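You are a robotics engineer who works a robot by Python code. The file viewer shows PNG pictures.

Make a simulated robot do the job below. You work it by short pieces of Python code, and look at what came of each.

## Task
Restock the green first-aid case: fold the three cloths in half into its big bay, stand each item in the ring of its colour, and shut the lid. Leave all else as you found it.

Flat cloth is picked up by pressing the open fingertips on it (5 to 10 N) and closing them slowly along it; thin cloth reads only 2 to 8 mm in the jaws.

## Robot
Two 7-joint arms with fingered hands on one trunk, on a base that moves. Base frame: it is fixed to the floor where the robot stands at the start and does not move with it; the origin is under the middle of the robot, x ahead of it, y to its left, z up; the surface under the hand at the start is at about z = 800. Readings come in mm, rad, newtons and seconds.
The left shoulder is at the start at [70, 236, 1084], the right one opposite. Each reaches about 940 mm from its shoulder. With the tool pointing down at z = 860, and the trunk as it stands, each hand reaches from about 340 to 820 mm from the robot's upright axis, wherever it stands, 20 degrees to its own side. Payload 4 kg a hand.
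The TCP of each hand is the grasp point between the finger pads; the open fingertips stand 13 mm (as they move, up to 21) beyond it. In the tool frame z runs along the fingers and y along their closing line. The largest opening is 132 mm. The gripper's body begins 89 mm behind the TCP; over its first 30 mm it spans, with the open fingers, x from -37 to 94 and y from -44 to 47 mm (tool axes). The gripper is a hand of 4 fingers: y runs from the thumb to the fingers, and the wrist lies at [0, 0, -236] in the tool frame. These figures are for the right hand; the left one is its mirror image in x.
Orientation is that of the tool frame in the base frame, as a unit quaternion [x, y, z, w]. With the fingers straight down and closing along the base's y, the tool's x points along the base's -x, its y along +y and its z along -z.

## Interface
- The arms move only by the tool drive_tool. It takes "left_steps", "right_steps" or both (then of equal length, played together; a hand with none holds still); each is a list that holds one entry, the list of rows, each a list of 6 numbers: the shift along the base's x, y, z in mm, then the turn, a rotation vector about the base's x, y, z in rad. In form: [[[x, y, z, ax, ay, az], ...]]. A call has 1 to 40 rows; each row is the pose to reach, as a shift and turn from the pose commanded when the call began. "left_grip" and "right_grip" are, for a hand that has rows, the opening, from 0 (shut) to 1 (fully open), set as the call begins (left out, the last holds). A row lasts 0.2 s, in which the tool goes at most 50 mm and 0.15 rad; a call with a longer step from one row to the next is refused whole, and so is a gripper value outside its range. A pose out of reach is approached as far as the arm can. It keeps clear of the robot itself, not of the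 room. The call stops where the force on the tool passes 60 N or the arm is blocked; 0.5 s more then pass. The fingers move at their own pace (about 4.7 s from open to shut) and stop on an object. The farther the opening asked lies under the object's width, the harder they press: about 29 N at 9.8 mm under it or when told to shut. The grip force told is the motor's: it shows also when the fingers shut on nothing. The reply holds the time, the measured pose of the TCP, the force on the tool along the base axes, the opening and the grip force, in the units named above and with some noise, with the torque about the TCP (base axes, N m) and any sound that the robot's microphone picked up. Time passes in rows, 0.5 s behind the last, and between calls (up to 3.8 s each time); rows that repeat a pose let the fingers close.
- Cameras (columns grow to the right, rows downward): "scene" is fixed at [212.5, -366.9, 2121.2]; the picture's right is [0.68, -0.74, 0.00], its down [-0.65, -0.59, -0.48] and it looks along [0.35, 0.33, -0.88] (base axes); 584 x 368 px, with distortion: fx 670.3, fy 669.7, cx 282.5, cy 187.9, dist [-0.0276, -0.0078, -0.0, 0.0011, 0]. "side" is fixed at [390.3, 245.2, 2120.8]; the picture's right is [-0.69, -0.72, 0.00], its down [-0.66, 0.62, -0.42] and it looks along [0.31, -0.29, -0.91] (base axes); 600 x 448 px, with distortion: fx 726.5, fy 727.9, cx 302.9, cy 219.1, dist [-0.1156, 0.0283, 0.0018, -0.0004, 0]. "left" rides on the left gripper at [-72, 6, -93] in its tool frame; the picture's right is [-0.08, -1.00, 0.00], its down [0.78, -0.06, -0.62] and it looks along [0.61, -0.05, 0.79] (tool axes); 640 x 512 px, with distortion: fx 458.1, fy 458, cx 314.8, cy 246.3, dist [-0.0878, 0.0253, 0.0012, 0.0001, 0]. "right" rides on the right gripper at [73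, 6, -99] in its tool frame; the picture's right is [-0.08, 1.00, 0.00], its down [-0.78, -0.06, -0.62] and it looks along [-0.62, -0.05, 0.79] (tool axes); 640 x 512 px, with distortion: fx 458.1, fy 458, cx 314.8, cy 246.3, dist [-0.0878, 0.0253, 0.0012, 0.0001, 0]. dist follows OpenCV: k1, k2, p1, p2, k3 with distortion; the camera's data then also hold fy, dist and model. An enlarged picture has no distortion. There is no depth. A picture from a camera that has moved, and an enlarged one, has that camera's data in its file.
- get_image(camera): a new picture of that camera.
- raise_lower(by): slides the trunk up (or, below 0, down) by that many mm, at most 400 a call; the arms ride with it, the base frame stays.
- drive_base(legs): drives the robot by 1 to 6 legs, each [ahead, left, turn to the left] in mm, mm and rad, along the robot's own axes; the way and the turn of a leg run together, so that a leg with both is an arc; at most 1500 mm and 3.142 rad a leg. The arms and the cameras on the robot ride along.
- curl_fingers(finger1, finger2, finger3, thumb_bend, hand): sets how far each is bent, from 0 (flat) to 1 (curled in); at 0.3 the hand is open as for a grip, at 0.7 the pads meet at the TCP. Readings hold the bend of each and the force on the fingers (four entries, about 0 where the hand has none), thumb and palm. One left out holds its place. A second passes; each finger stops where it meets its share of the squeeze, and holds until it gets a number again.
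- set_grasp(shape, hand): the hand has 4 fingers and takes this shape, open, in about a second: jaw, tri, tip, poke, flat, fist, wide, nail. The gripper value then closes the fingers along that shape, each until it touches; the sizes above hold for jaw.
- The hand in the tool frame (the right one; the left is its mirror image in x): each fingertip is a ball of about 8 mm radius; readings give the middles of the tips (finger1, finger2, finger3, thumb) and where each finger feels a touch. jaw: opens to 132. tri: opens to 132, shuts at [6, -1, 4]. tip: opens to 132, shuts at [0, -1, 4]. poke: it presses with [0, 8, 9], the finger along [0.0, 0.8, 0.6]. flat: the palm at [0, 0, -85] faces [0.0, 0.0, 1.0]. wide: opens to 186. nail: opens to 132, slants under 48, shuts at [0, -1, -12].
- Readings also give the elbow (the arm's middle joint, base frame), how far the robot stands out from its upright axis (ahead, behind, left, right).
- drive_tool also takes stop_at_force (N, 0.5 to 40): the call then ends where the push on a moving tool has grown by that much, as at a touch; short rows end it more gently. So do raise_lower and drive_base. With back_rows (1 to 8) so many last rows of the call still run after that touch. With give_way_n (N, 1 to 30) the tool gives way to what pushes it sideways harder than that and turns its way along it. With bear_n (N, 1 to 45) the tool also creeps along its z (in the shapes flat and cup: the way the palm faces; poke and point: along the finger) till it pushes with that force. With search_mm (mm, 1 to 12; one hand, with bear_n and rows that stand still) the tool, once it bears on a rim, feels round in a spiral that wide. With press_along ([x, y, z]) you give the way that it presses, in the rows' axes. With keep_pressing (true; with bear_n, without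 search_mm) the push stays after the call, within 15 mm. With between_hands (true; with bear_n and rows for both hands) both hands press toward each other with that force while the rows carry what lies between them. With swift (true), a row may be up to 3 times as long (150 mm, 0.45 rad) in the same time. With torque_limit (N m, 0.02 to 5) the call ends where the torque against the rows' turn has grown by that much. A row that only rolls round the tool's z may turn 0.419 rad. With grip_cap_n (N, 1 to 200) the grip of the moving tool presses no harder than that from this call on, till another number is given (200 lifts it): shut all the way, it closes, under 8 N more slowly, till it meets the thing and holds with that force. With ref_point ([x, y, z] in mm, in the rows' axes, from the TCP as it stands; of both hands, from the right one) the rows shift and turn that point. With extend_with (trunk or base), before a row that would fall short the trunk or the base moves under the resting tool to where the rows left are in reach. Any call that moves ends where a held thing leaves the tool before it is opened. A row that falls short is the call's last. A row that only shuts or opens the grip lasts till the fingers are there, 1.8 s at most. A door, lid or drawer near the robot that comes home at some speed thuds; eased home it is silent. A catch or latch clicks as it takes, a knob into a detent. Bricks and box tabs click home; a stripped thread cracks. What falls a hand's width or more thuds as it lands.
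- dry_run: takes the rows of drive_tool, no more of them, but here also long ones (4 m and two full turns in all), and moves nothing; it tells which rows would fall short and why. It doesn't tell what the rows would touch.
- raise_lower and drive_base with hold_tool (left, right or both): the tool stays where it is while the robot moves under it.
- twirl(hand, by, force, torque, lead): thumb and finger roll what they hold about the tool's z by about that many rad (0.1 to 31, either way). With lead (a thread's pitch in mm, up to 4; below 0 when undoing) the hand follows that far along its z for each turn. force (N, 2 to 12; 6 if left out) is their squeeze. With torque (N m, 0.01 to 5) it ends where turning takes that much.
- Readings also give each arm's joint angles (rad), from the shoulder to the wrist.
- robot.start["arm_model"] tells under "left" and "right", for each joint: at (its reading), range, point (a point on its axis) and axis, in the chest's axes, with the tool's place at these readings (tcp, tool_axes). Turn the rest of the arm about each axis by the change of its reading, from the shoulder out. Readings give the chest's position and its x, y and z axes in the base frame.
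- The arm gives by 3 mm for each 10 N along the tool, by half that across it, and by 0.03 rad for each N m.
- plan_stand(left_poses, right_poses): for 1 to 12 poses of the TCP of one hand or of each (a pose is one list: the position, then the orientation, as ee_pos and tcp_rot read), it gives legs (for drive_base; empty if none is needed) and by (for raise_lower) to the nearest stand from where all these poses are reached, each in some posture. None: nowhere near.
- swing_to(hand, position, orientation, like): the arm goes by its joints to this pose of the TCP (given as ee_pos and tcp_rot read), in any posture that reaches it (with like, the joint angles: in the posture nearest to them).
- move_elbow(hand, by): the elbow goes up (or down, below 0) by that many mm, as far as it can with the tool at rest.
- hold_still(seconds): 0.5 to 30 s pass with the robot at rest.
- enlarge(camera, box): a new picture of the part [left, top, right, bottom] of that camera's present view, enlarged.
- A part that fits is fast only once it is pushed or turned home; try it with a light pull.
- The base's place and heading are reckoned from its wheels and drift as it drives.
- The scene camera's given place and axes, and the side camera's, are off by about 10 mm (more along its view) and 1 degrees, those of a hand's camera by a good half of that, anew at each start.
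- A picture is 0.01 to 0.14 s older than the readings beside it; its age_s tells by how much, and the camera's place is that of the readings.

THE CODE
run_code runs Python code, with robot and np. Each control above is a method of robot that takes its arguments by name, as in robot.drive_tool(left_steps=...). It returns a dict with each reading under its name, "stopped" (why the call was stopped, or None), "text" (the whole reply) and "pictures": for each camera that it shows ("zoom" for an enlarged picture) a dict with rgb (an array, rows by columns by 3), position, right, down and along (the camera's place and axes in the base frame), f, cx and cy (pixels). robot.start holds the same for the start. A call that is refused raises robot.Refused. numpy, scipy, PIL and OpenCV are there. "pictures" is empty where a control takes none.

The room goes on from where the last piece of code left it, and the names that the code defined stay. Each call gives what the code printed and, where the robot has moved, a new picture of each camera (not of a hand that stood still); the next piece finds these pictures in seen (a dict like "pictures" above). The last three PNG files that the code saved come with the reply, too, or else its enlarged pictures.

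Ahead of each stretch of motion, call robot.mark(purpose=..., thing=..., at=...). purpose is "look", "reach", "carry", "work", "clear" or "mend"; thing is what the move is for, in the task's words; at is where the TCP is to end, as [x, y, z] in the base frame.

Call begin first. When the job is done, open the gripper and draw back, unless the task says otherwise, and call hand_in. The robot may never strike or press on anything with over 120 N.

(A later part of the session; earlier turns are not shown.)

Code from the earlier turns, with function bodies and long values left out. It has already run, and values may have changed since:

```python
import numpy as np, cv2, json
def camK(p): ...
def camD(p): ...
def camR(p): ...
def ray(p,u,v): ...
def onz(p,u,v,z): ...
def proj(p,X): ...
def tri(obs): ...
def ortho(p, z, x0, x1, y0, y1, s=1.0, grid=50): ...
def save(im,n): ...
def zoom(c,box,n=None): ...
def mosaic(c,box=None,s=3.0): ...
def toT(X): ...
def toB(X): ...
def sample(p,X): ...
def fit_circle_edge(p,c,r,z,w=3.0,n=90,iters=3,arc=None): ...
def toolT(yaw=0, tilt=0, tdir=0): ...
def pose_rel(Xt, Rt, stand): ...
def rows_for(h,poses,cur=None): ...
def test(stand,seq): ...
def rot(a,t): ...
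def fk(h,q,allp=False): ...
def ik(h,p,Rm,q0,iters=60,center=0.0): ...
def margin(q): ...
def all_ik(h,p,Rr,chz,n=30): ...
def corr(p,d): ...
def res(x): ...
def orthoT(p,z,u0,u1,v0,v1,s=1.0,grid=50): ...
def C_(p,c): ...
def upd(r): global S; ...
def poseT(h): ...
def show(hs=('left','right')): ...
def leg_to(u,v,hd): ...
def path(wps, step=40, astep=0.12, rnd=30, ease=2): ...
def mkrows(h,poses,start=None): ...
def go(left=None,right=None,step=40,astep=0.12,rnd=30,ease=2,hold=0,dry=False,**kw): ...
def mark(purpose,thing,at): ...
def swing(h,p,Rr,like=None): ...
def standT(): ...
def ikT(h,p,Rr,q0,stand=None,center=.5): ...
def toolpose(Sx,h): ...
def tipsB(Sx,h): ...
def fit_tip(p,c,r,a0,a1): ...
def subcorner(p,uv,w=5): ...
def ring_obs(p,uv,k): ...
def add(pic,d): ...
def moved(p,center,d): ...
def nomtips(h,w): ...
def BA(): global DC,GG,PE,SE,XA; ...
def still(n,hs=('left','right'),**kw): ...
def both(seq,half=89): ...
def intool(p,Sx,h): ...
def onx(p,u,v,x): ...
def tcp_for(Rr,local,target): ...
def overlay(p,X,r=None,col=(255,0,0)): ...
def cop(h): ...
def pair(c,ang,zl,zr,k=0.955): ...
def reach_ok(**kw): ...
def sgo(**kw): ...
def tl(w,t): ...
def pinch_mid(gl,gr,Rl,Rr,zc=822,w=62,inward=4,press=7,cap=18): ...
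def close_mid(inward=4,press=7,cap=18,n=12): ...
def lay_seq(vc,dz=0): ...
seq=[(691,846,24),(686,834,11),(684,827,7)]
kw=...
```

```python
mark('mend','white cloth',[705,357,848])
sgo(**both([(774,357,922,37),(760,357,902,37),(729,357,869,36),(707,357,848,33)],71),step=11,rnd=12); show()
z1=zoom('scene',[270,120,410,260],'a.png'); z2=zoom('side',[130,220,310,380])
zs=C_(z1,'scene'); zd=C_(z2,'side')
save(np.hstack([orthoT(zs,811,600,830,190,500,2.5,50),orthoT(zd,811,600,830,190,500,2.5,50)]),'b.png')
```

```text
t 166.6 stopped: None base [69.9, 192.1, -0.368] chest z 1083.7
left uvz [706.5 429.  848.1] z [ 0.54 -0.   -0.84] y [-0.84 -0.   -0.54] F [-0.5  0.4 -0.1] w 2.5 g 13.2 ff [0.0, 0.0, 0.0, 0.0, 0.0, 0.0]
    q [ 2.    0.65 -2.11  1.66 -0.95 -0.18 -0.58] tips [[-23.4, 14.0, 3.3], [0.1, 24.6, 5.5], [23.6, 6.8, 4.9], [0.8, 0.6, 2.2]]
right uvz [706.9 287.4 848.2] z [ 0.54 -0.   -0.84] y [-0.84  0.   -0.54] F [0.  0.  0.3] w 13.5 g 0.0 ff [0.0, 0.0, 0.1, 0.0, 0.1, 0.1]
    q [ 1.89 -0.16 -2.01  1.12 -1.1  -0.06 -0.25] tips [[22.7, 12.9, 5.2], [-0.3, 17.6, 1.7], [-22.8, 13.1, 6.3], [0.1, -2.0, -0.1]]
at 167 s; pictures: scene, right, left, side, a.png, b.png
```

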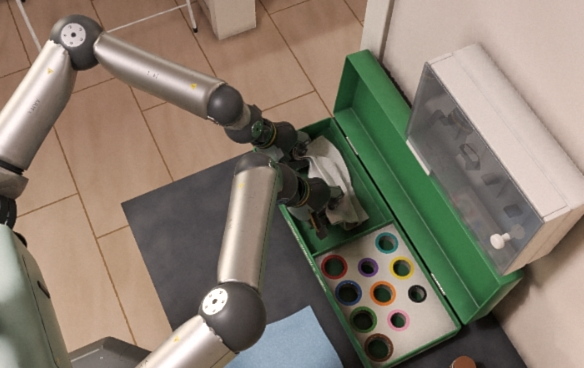

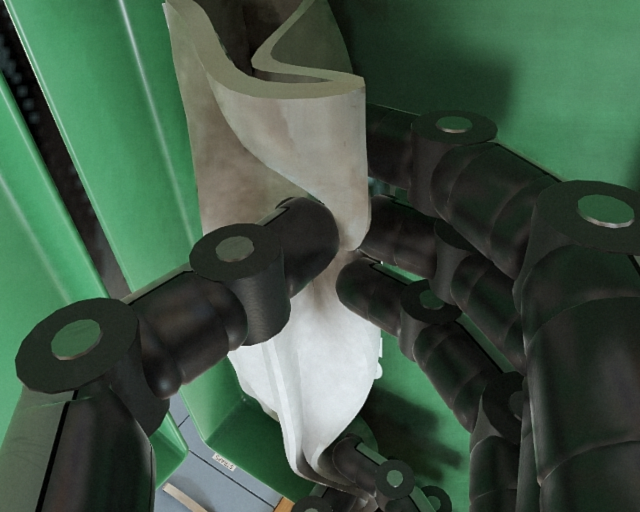

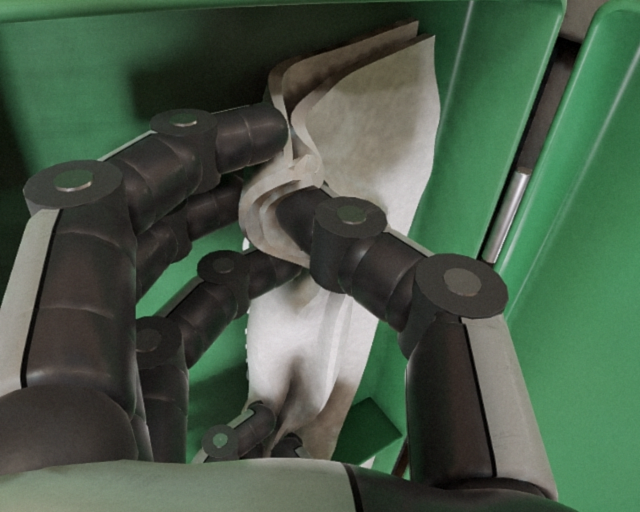

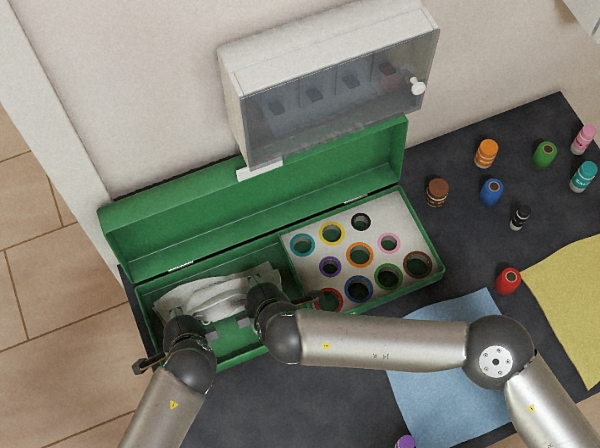

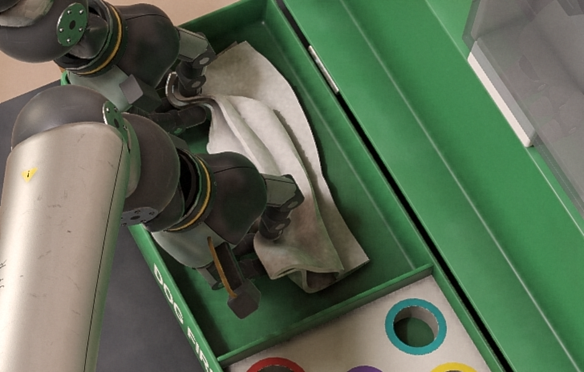

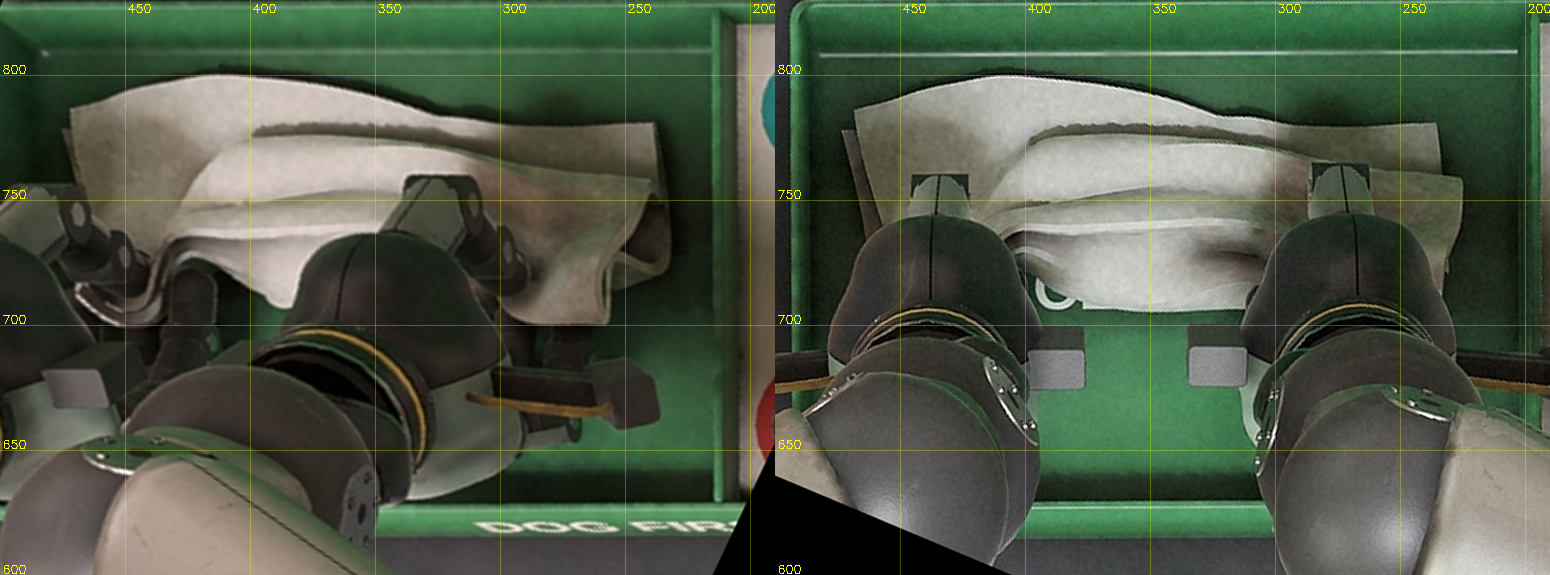

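```python
kw=dict(left=[([u,v,z],toolT(90,t)) for u,v,z,t in [(695,431,844,20),(683,433,838,8),(680,433,834,4)]],right=[([u,v,z],toolT(90,t)) for u,v,z,t in [(693,284,844,23),(679,282,838,13),(676,281,834,11)]])
mark('carry','white cloth',[678,357,834])
sgo(**kw,step=8,astep=0.08,rnd=8,stop_at_force=4); show()
z1=zoom('scene',[270,120,410,260],'a.png'); z2=zoom('side',[130,220,310,380])
zs=C_(z1,'scene'); zd=C_(z2,'side')
save(np.hstack([orthoT(zs,811,600,830,190,500,2.5,50),orthoT(zd,811,600,830,190,500,2.5,50)]),'b.png')
```

```text
t 169.2 stopped: None base [69.9, 192.1, -0.368] chest z 1083.6
left uvz [680.2 431.8 834.5] z [ 0.07  0.   -1.  ] y [-1.    0.01 -0.07] F [-0.4 -1.4 -0.1] w 2.1 g 12.7 ff [0.0, 0.0, 0.0, 0.0, 0.0, 0.1]
    q [ 1.96  0.36 -2.18  1.13 -1.24  0.47 -0.82] tips [[-23.4, 14.0, 3.3], [0.0, 25.9, 6.5], [23.2, 8.2, 5.3], [0.1, 2.4, 1.1]]
right uvz [677.6 281.4 834.2] z [ 0.2   0.   -0.98] y [-0.98 -0.   -0.2 ] F [0.5 1.7 0.5] w 13.2 g 0.1 ff [0.0, 0.0, 0.1, 0.1, 0.1, 0.0]
    q [ 1.85 -0.31 -2.1   0.7  -1.25  0.46 -0.5 ] tips [[22.7, 12.9, 5.2], [-0.3, 17.6, 1.7], [-22.8, 13.1, 6.3], [0.3, -2.5, -1.2]]
at 169 s; pictures: scene, right, left, side, a.png, b.png
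```

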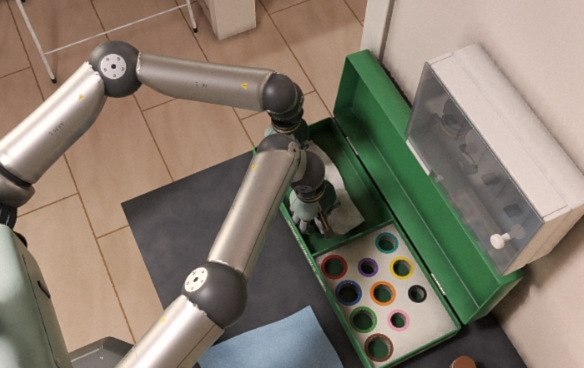

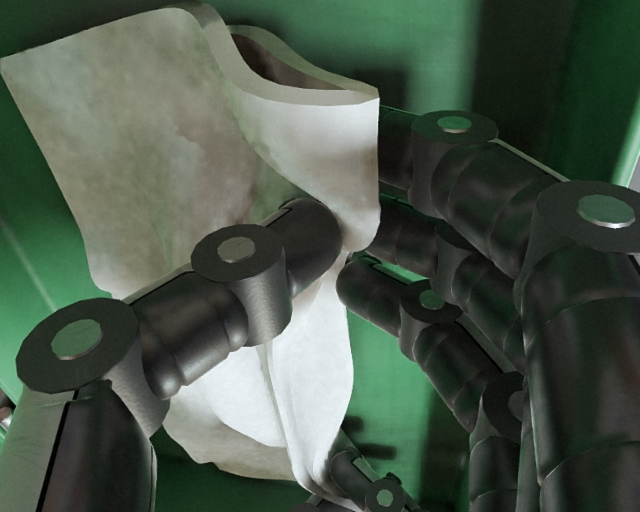

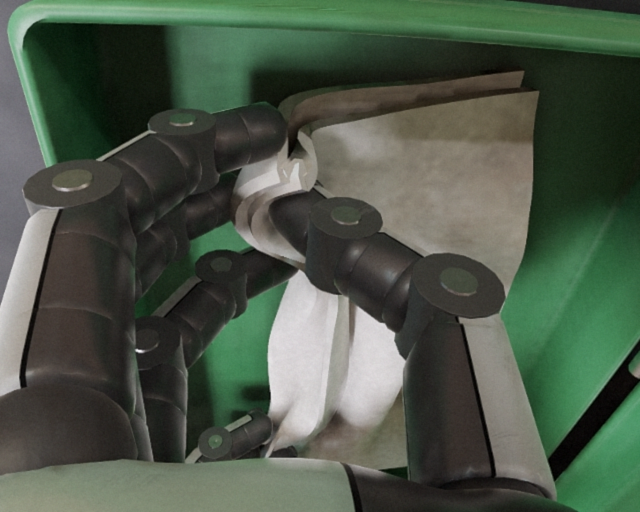

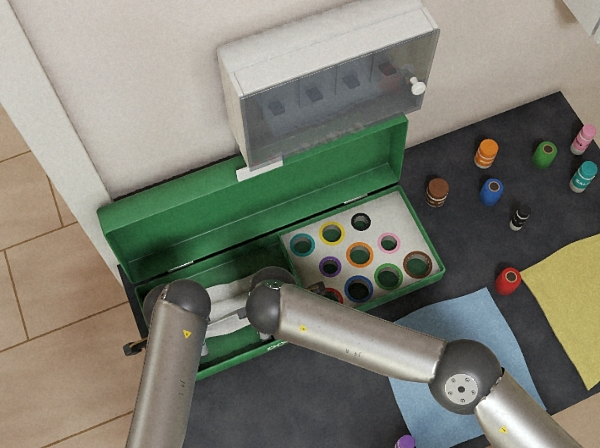

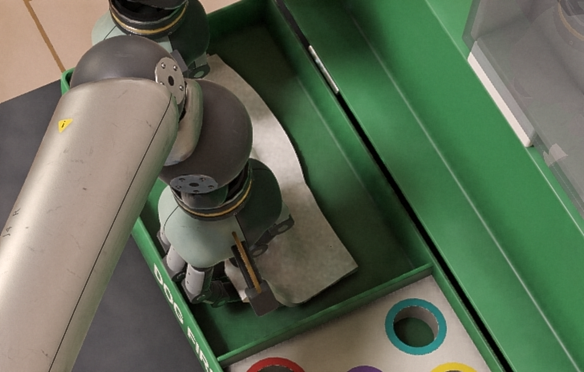

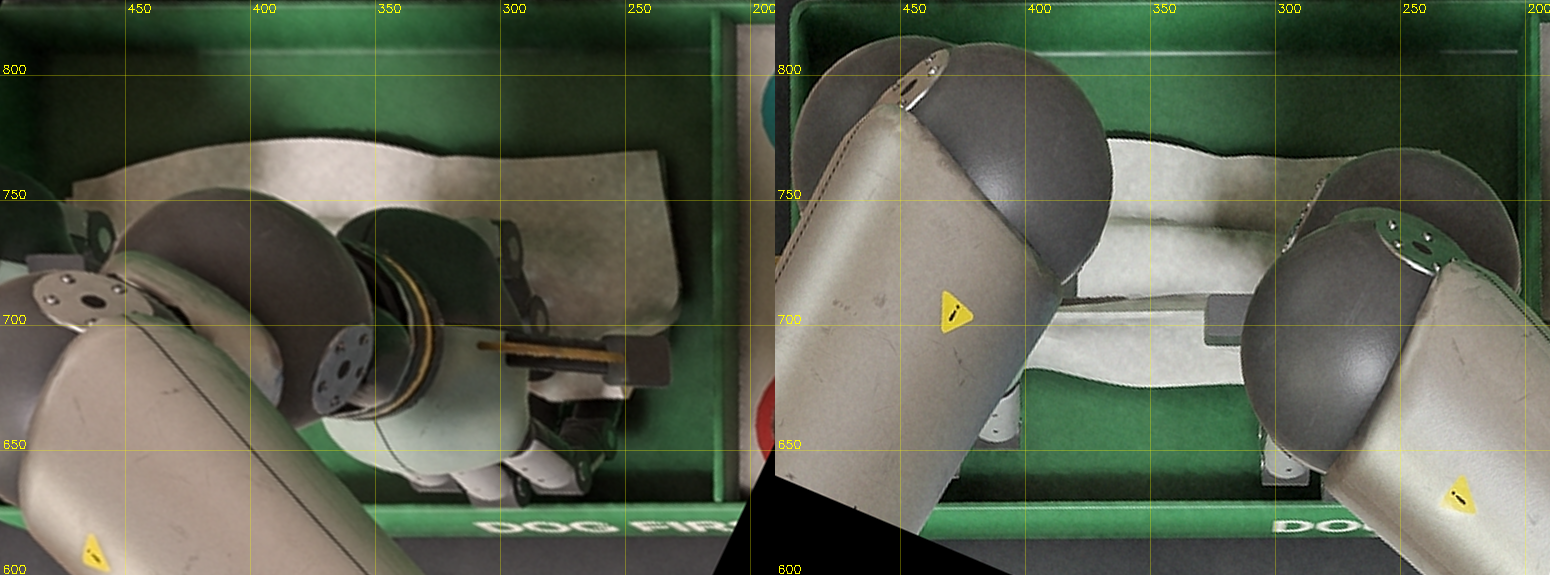

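```python
Lq=[(690,429,862,20),(735,429,905,32),(776,429,938,37),(777,429,920,37),(756,429,895,36),(725,429,868,34),(710,430,847,31),(703,430,829,28)]
Rq=[(690,283,862,24),(740,283,905,38),(792,283,940,45),(793,283,924,45),(765,283,898,41),(727,283,868,36),(709,283,847,32),(699,283,828,29)]
W=lambda q:[([u,v,z],toolT(90,t)) for u,v,z,t in q]
print(reach_ok(left=W(Lq),right=W(Rq),step=14,rnd=10))
mark('mend','white cloth',[784,356,938])
sgo(left=W(Lq[:3]),right=W(Rq[:3]),step=18,rnd=15)
mark('mend','white cloth',[701,356,829])
sgo(left=W(Lq[3:]),right=W(Rq[3:]),step=10,rnd=10,stop_at_force=5); show()
def bayview(n='b.png',z=811):
    global z1,z2,zs,zd
    z1=zoom('scene',[270,120,410,260]); z2=zoom('side',[130,220,310,380])
    zs=C_(z1,'scene'); zd=C_(z2,'side')
    save(np.hstack([orthoT(zs,z,600,830,190,500,2.5,50),orthoT(zd,z,600,830,190,500,2.5,50)]),n)
bayview()
```

```text
True
t 179.2 stopped: None base [69.9, 192.1, -0.368] chest z 1082.7
left uvz [702.5 430.2 830.4] z [ 0.47  0.   -0.88] y [-0.88 -0.   -0.47] F [ 0.8 -0.2  2.5] w 1.3 g 12.9 ff [0.0, 1.6, 0.1, 0.1, 0.1, 0.0]
    q [ 1.98  0.61 -2.12  1.59 -0.97 -0.09 -0.59] tips [[-23.4, 14.0, 3.3], [-0.2, 24.8, 4.8], [23.1, 6.5, 4.9], [-0.5, 1.0, 2.4]]
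right uvz [698.8 281.8 829.5] z [ 0.48 -0.   -0.88] y [-0.88 -0.   -0.48] F [0.6 0.6 1.7] w 13.3 g 0.1 ff [0.0, 0.1, 0.0, 0.0, 0.1, 0.0]
    q [ 1.87 -0.16 -2.02  1.1  -1.1  -0.   -0.27] tips [[22.7, 12.9, 5.2], [-0.3, 17.6, 1.7], [-22.8, 13.1, 6.3], [0.3, -2.5, -1.2]]
at 179 s; pictures: scene, right, left, side, b.png
```

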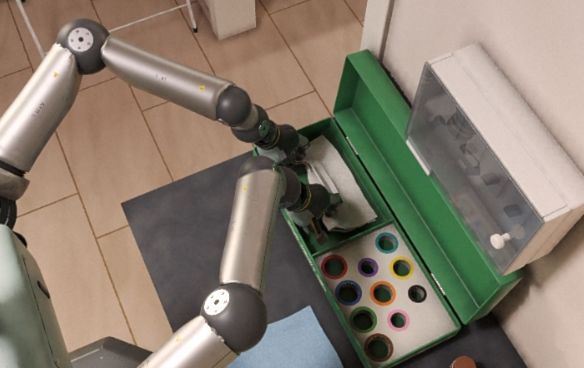

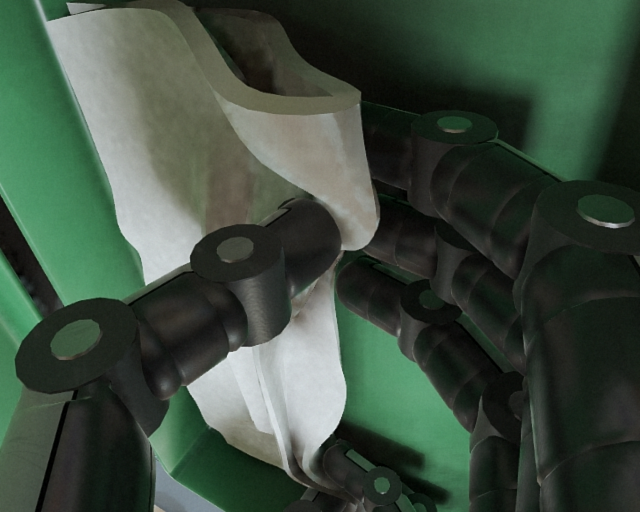

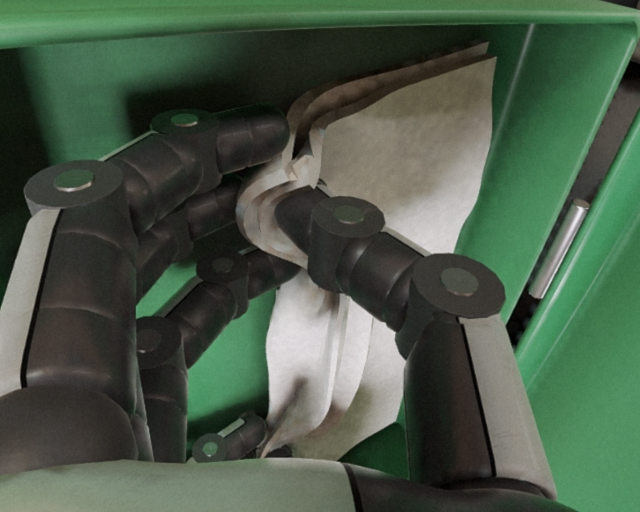

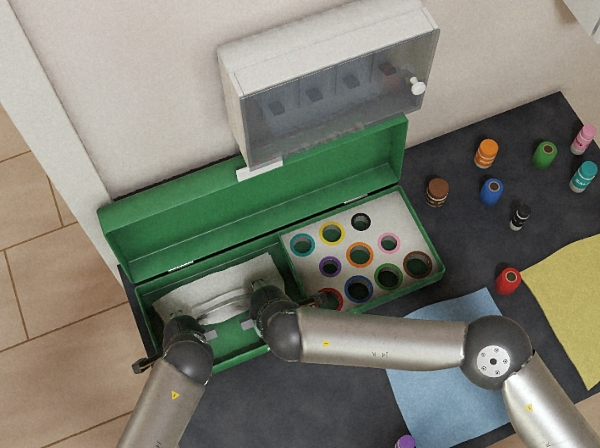

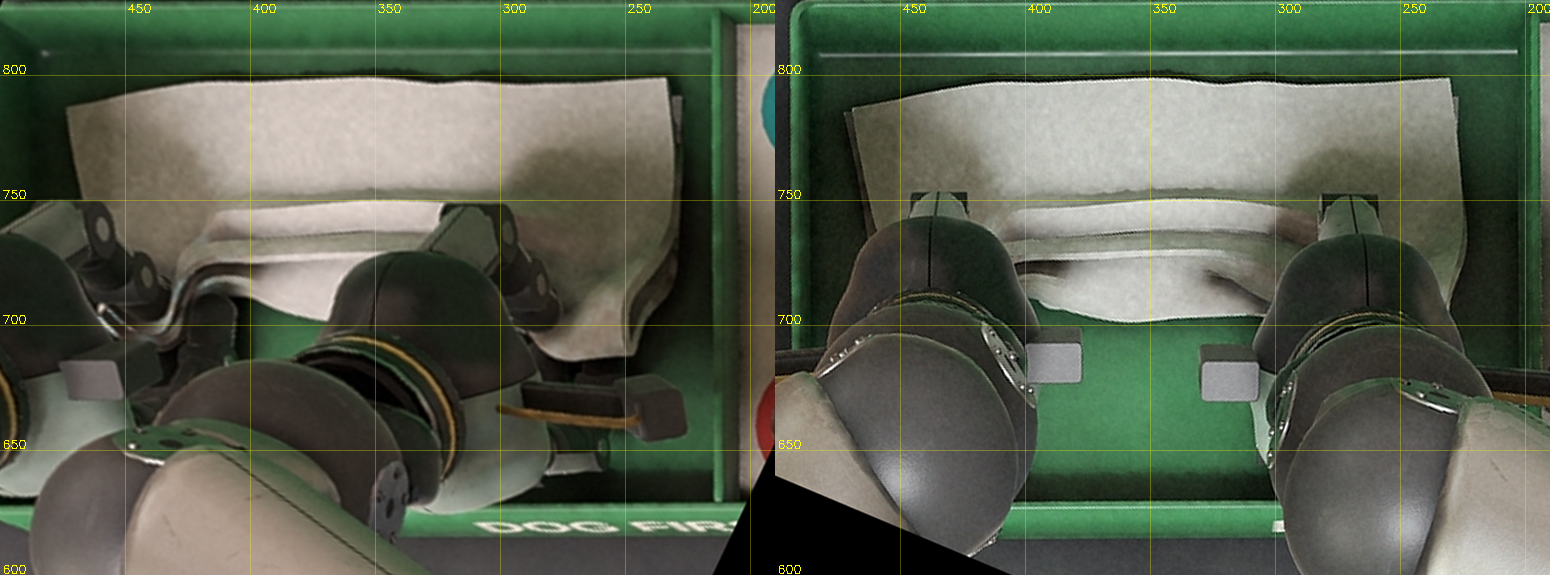

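```python
a,Ra=poseT('left'); b,Rb=poseT('right')
offs=[(0,0,1),(0.5,0,2),(0,0,3),(-1,0,6),(-3,0,11),(-6,0,17),(-10,0,24),(-16,0,33),(-25,0,45),(-37,0,60),(-50,0,75),(-62,0,88),(-70,0,96)]
mark('clear','white cloth',(a+b)/2+offs[-1])
r=upd(robot.drive_tool(left_steps=mkrows('left',[(a+np.array(o),Ra) for o in offs]),right_steps=mkrows('right',[(b+np.array(o),Rb) for o in offs]),left_grip=0.17,right_grip=0.17)); show(); bayview()
```

```text
t 182.4 stopped: None base [69.9, 192.1, -0.368] chest z 1083.9
left uvz [632.8 430.4 924.7] z [ 0.47  0.   -0.88] y [-0.88 -0.   -0.47] F [-1.1  0.   0.1] w 22.9 g 0.0 ff [0.0, 0.0, 0.0, 0.0, 0.0, 0.0]
    q [ 2.2   0.72 -2.05  1.86 -1.17 -0.01 -0.46] tips [[-23.3, 18.3, 5.0], [-0.1, 18.7, 5.0], [22.9, 19.2, 5.5], [0.2, -20.7, 2.9]]
right uvz [628.9 281.4 924.2] z [ 0.48 -0.   -0.88] y [-0.88 -0.   -0.48] F [-0.1  0.1  0.1] w 22.6 g 0.0 ff [0.1, 0.1, 0.0, 0.0, 0.0, 0.0]
    q [ 2.1  -0.08 -1.92  1.41 -1.23  0.08 -0.08] tips [[22.6, 19.1, 5.6], [0.2, 18.8, 5.1], [-22.5, 19.0, 6.6], [0.1, -21.4, 3.2]]
at 182 s; pictures: scene, right, left, side, b.png
```

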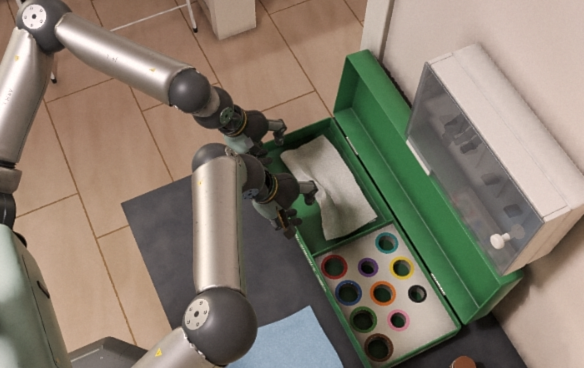

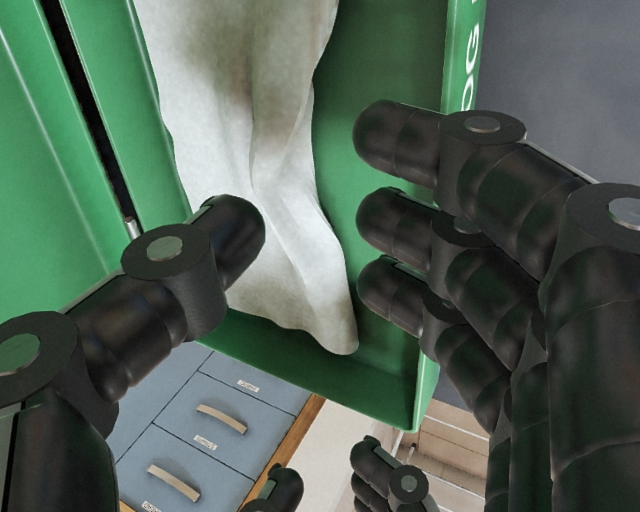

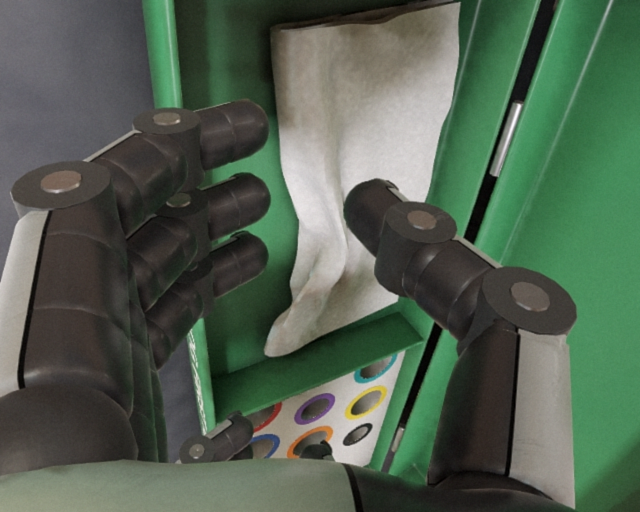

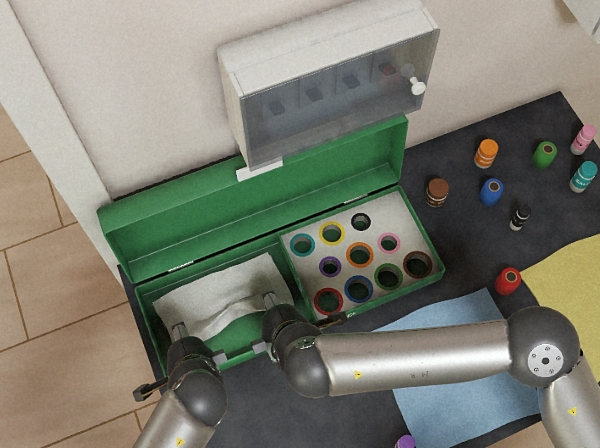

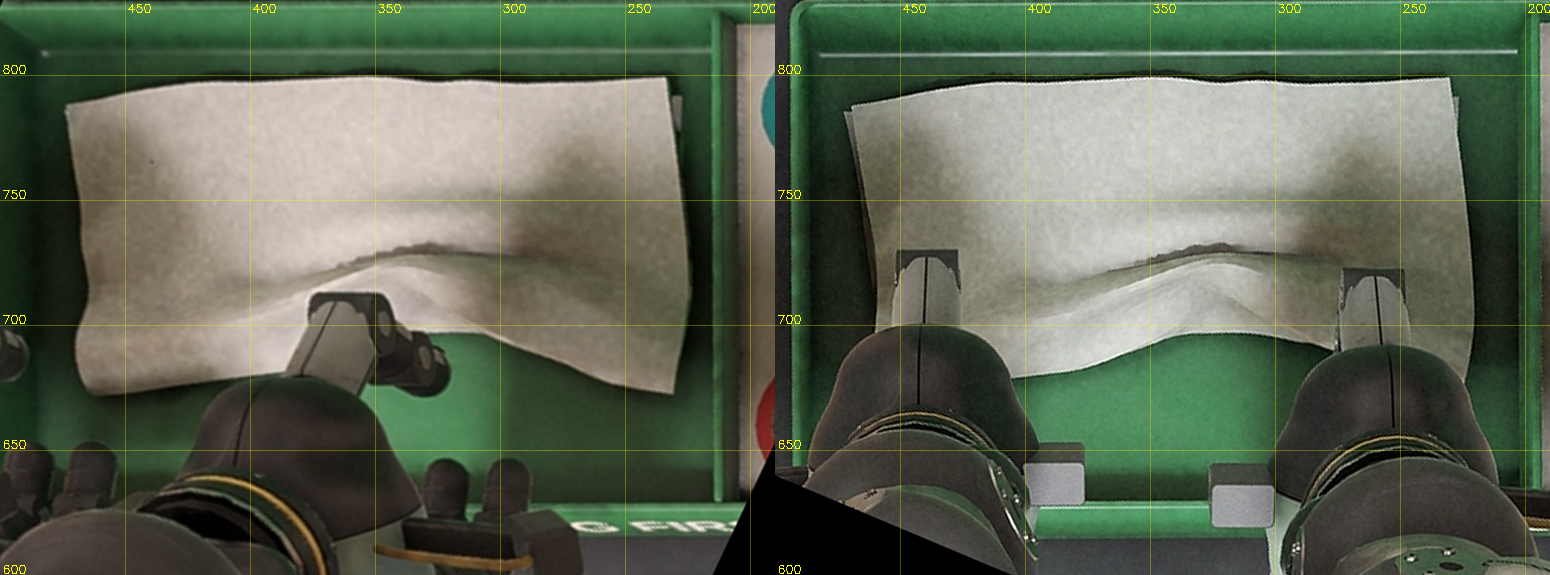

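```python
PH={h:seen[h] for h in ('left','right')}
zl=zoom('left',[220,120,420,380],'a.png'); zr=zoom('right',[150,40,410,300],'b.png'); zz=zoom('side',[190,270,280,337],'c.png')
```

```text
at 182 s; pictures: a.png, b.png, c.png
```

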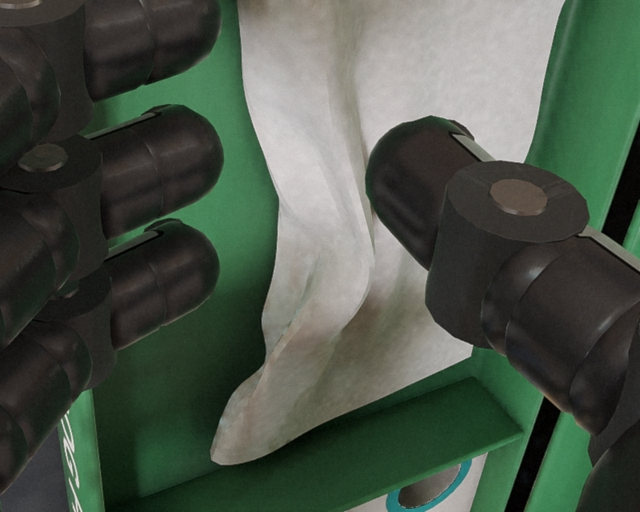

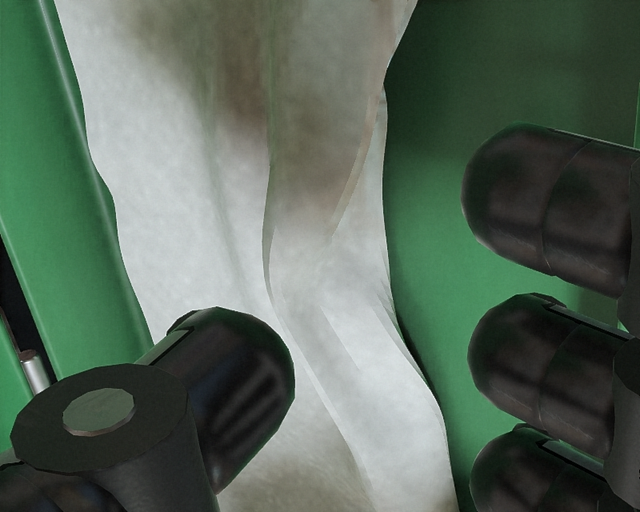

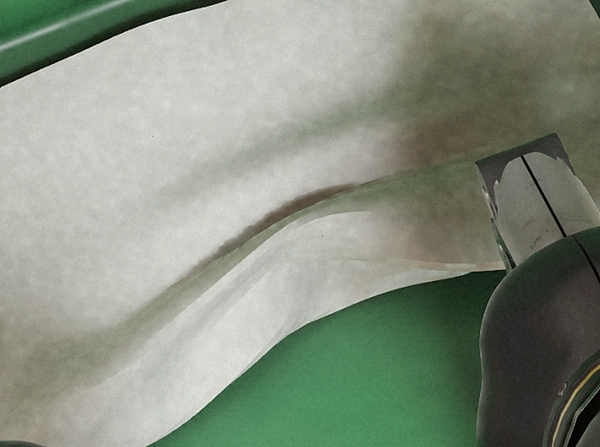

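```python
from scipy.ndimage import gaussian_filter, uniform_filter
def sweep(p1,p2,u0,u1,v0,v1,zs_,s=2.0,win=6):
    best=None;bz=None
    for z in zs_:
        A=orthoT(p1,z,u0,u1,v0,v1,s,10000).astype(np.float32).mean(2); B=orthoT(p2,z,u0,u1,v0,v1,s,10000).astype(np.float32).mean(2)
        A=gaussian_filter(A,1.2)-gaussian_filter(A,5); B=gaussian_filter(B,1.2)-gaussian_filter(B,5)
        A=np.clip(A,-4,4);B=np.clip(B,-4,4)
        g=lambda x:gaussian_filter(x,win*s)
        n=g(A*B)/np.sqrt(g(A*A)*g(B*B)+1e-6)
        if best is None: best=n; bz=np.full(n.shape,z,float)
        else: m=n>best; best[m]=n[m]; bz[m]=z
    return bz,best
ml=C_(mosaic('left',[240,0,470,370],2.5),'left'); mr=C_(mosaic('right',[130,0,370,370],2.5),'right')
bz,bs=sweep(ml,mr,660,810,220,480,np.arange(804,846,1.0),win=4)
col=cv2.applyColorMap(((bz-804)/42*255).astype(np.uint8),cv2.COLORMAP_JET)[...,::-1].copy(); col[bs<0.45]=0
save(np.hstack([col,orthoT(ml,815,660,810,220,480,2,50),orthoT(mr,815,660,810,220,480,2,50)]),'a.png')
for v in (380,350,330,300,270): print(v,[ (int(bz[int((810-u)*2),int((480-v)*2)]) if bs[int((810-u)*2),int((480-v)*2)]>0.45 else 0) for u in range(690,800,8)])
```

```text
380 [813, 838, 813, 837, 0, 0, 0, 0, 0, 0, 0, 0, 0, 814]
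350 [820, 828, 843, 843, 0, 0, 0, 0, 0, 0, 0, 827, 821, 817]
330 [809, 808, 804, 839, 0, 0, 0, 0, 0, 0, 0, 0, 0, 0]
300 [814, 813, 0, 0, 0, 0, 827, 826, 0, 0, 0, 0, 0, 0]
270 [832, 832, 0, 0, 0, 822, 821, 820, 819, 0, 0, 0, 0, 826]
at 182 s; pictures: a.png
```

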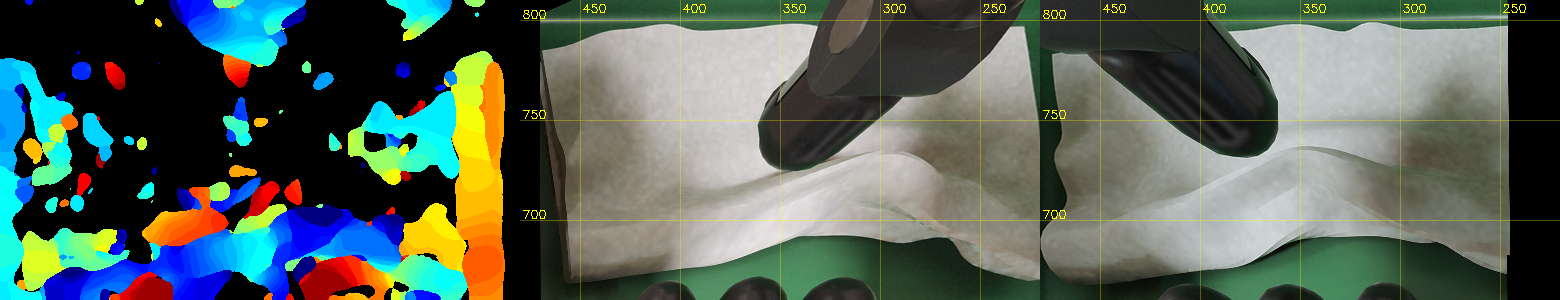

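```python
Lw=[([700,385,905],toolT(90,20)),([752,325,868],toolT(90,12)),([754,322,842],toolT(90,11))]
Rw=[([560,130,925],toolT(90,18)),([460,-60,900],toolT(90,4)),([445,-92,875],toolT(90,0))]
mark('mend','white cloth',[754,322,842])
sgo(left=Lw,right=Rw,step=32,rnd=25,right_grip=58/132)
mark('work','white cloth',[688,322,836])
sgo(left=[([725,322,839],toolT(90,7)),([688,322,835],toolT(90,3))],step=10,rnd=10,stop_at_force=4); show(); bayview()
```

```text
t 190.0 stopped: None base [69.9, 192.1, -0.368] chest z 1083.3
left uvz [686.7 322.4 835.3] z [ 0.05  0.   -1.  ] y [-1.    0.   -0.05] F [-0.6 -0.2  0.2] w 22.9 g 0.0 ff [0.0, 0.0, 0.0, 0.0, 0.0, 0.1]
    q [ 1.89  0.12 -2.12  0.95 -1.3   0.51 -0.74] tips [[-23.3, 18.3, 5.0], [-0.1, 18.7, 5.0], [22.9, 19.2, 5.5], [0.2, -20.7, 2.9]]
right uvz [445.1 -91.7 875.1] z [ 0. -0. -1.] y [-1.  0. -0.] F [ 0.2 -0.2  0.2] w 56.9 g 0.0 ff [0.1, 0.0, 0.0, 0.0, 0.1, 0.0]
    q [ 2.36  0.93 -2.22  2.14 -1.35  0.37 -0.46] tips [[22.8, 35.9, 4.6], [0.3, 37.3, 4.9], [-23.7, 37.1, 6.1], [0.4, -38.7, 3.8]]
at 190 s; pictures: scene, right, left, side, b.png
```

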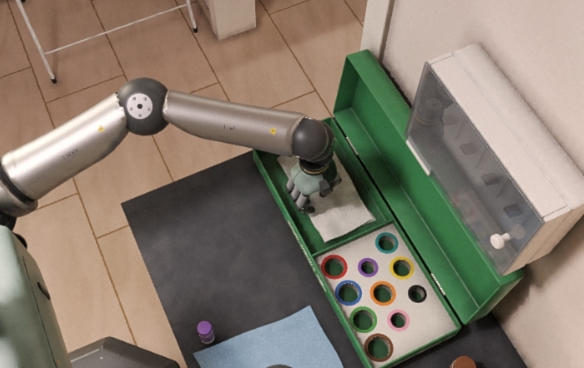

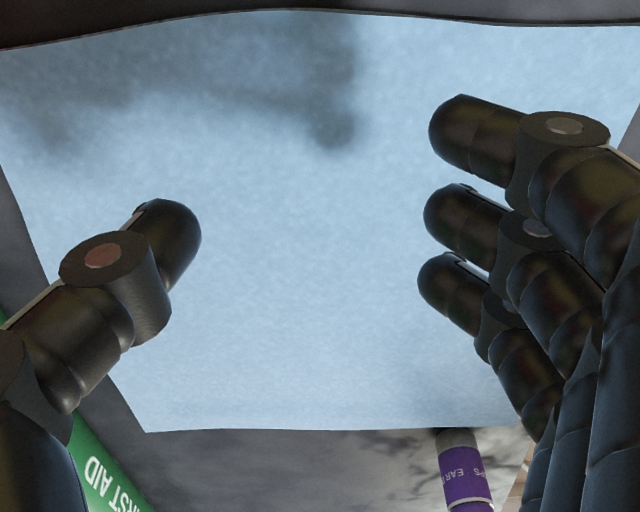

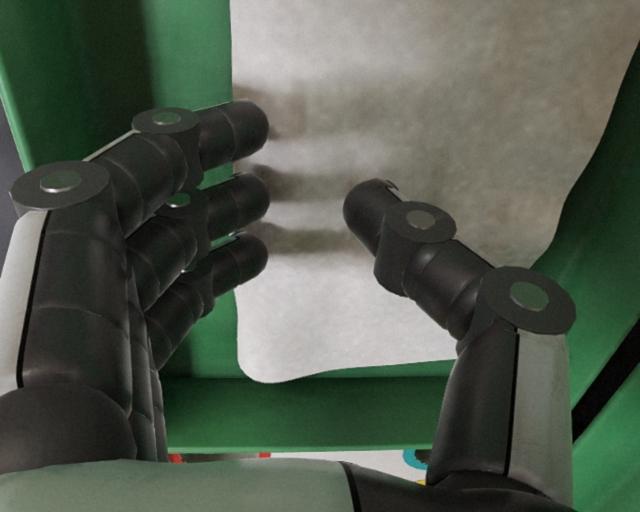

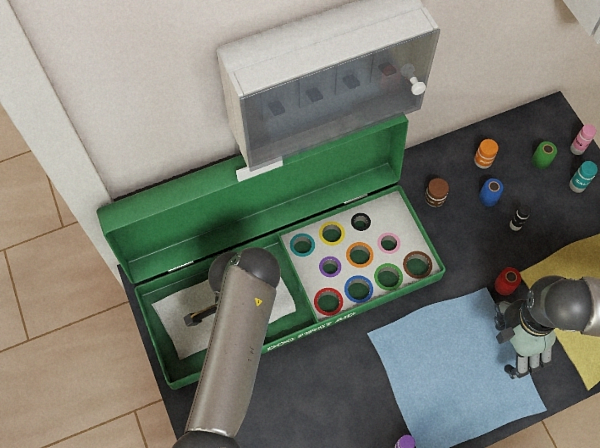

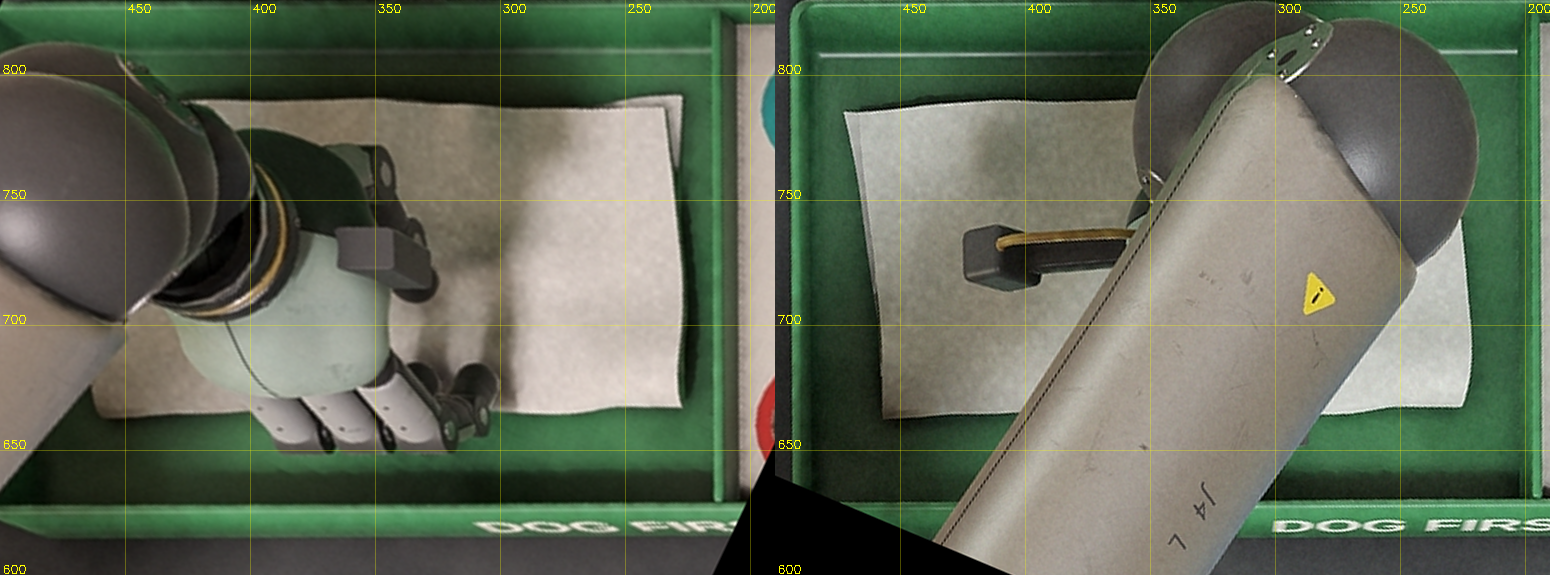

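```python
pr=C_(seen['right'],'right'); ms=C_(mosaic('side',[350,270,570,448],2.5),'side')
im1=orthoT(pr,806,290,610,-160,170,2.2,50); im2=orthoT(ms,806,290,610,-160,170,2.2,50)
save(np.hstack([im1,im2]),'a.png')
```

```text
at 190 s; pictures: a.png
```

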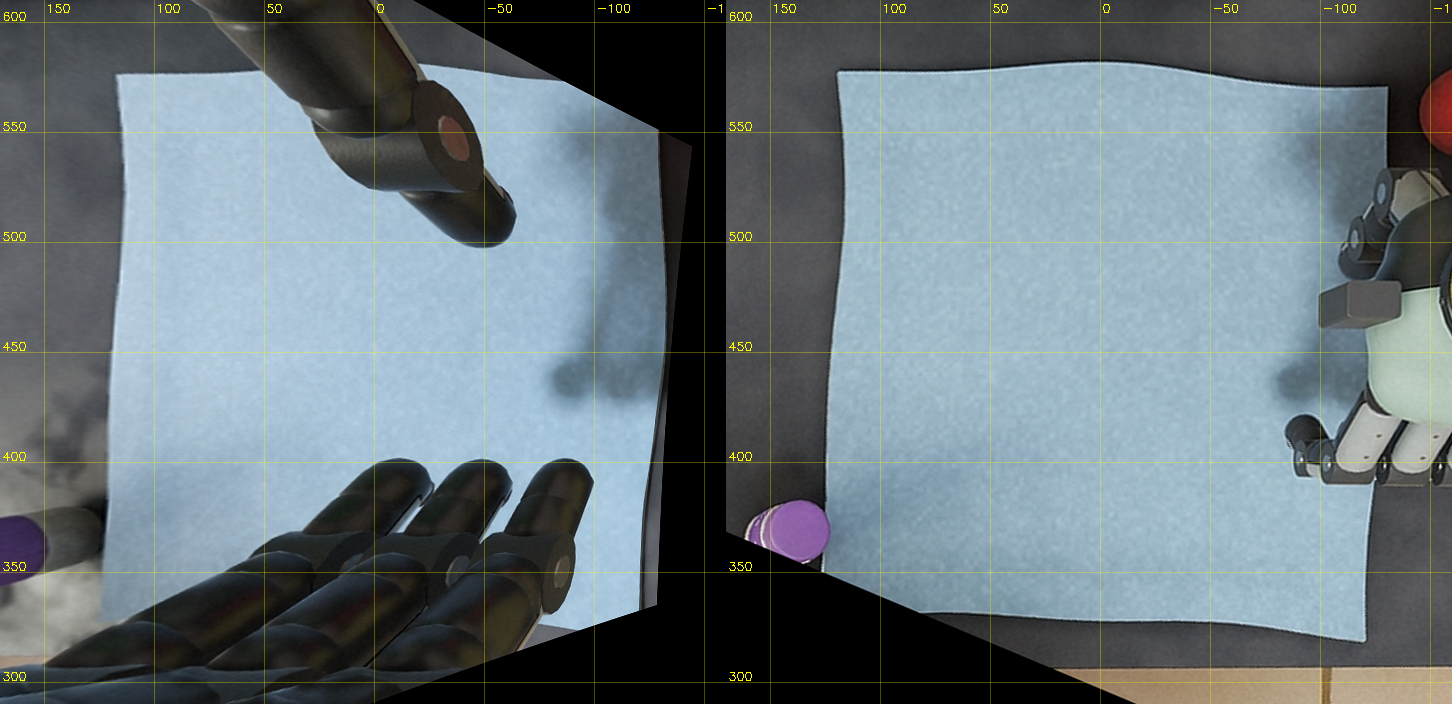

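```python
Rb_=toolT(88,0); gl=[453,87]; gr=[446.5,-97]
mark('reach','blue cloth',[450,-5,818])
sgo(left=[([680,315,890],toolT(90,3)),([520,140,905],Rb_),([*gl,858],Rb_),([*gl,822],Rb_)],
    right=[([445,-93,872],toolT(89.5,0)),([446,-96,862],Rb_),([*gr,850],Rb_),([*gr,822],Rb_)],step=32,rnd=20,ease=3,left_grip=58/132,right_grip=58/132)
still(4,bear_n=7); show(); print(cop('left'),cop('right'))
```

```text
t 195.7 stopped: None base [69.9, 192.1, -0.368] chest z 1083.0
left uvz [454.   87.2 817.1] z [-0.01 -0.   -1.  ] y [-1.    0.04  0.01] F [-0.4 -0.1  6.8] w 57.4 g 0.0 ff [0.1, 0.0, 0.1, 0.1, 0.0, 0.1]
    q [ 2.01 -0.14 -1.93  1.57 -1.14  0.43  0.12] tips [[-23.1, 36.4, 5.1], [-0.1, 36.3, 4.4], [22.9, 37.1, 6.1], [0.1, -38.5, 2.5]]
right uvz [446.2 -96.4 816.9] z [-0.01 -0.   -1.  ] y [-1.    0.04  0.01] F [-0.1  0.2  6.9] w 57.1 g 0.1 ff [0.1, 0.0, 0.1, 0.0, 0.0, 0.0]
    q [ 2.24  0.92 -2.28  2.13 -1.25  0.26 -0.43] tips [[23.0, 37.4, 5.0], [0.3, 37.3, 4.9], [-23.7, 37.1, 6.1], [-0.1, -38.3, 2.9]]
[-15.66   1.79] [-16.82  -0.73]
at 196 s; pictures: scene, right, left, side
```

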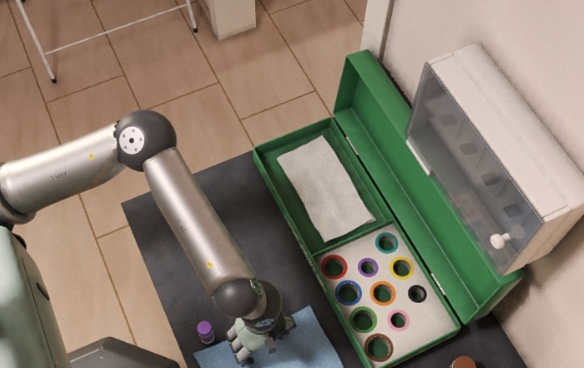

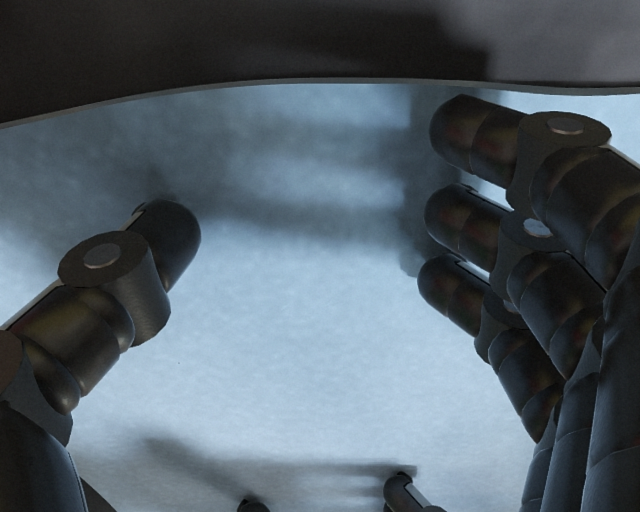

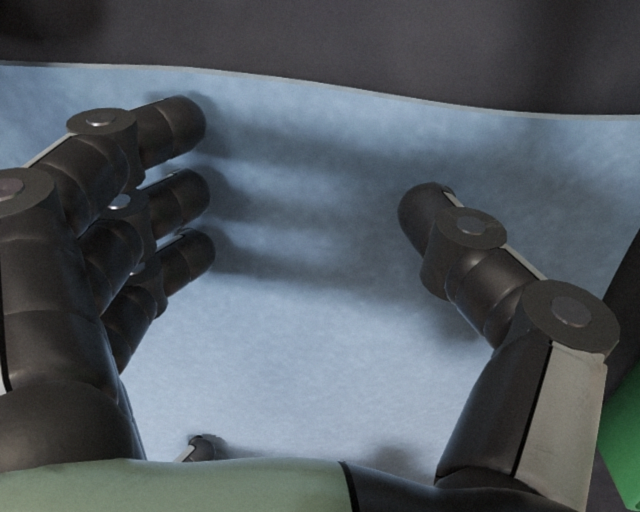

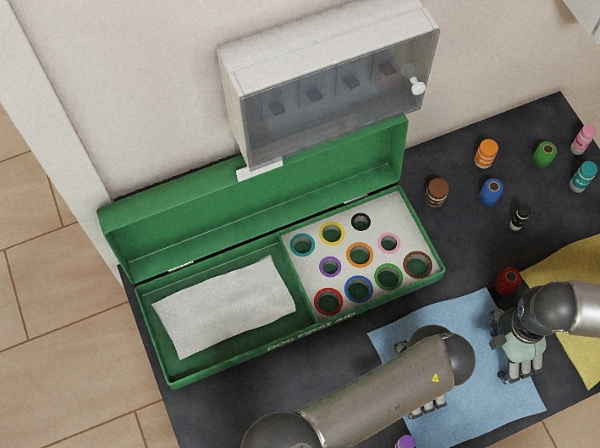

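```python
mark('work','blue cloth',[450,-5,817])
close_mid(inward=4,press=7,cap=18,n=13)
```

```text
None
t 203.2 stopped: None base [69.8, 192.1, -0.368] chest z 1082.9
left uvz [452.8  84.4 817.1] z [ 0.  0. -1.] y [-1.    0.03 -0.  ] F [-2.1  2.8  7.2] w 5.8 g 18.1 ff [0.0, 0.1, 0.0, 0.0, 0.1, 0.0]
    q [ 2.01 -0.15 -1.93  1.56 -1.15  0.43  0.13] tips [[-23.0, 1.2, 1.4], [-0.6, 7.8, 5.4], [23.1, 0.3, 4.9], [0.4, -13.8, 1.9]]
right uvz [446.6 -93.5 817.1] z [-0.   -0.01 -1.  ] y [-1.    0.04  0.  ] F [-2.2 -3.5  7.2] w 6.6 g 18.0 ff [0.1, 0.0, 0.1, 0.0, 0.1, 0.1]
    q [ 2.24  0.92 -2.27  2.13 -1.25  0.25 -0.42] tips [[23.2, -2.2, 3.7], [-0.4, 6.1, 5.3], [-22.6, 2.2, 3.2], [-0.5, -16.3, 2.7]]
at 203 s; pictures: scene, right, left, side
```

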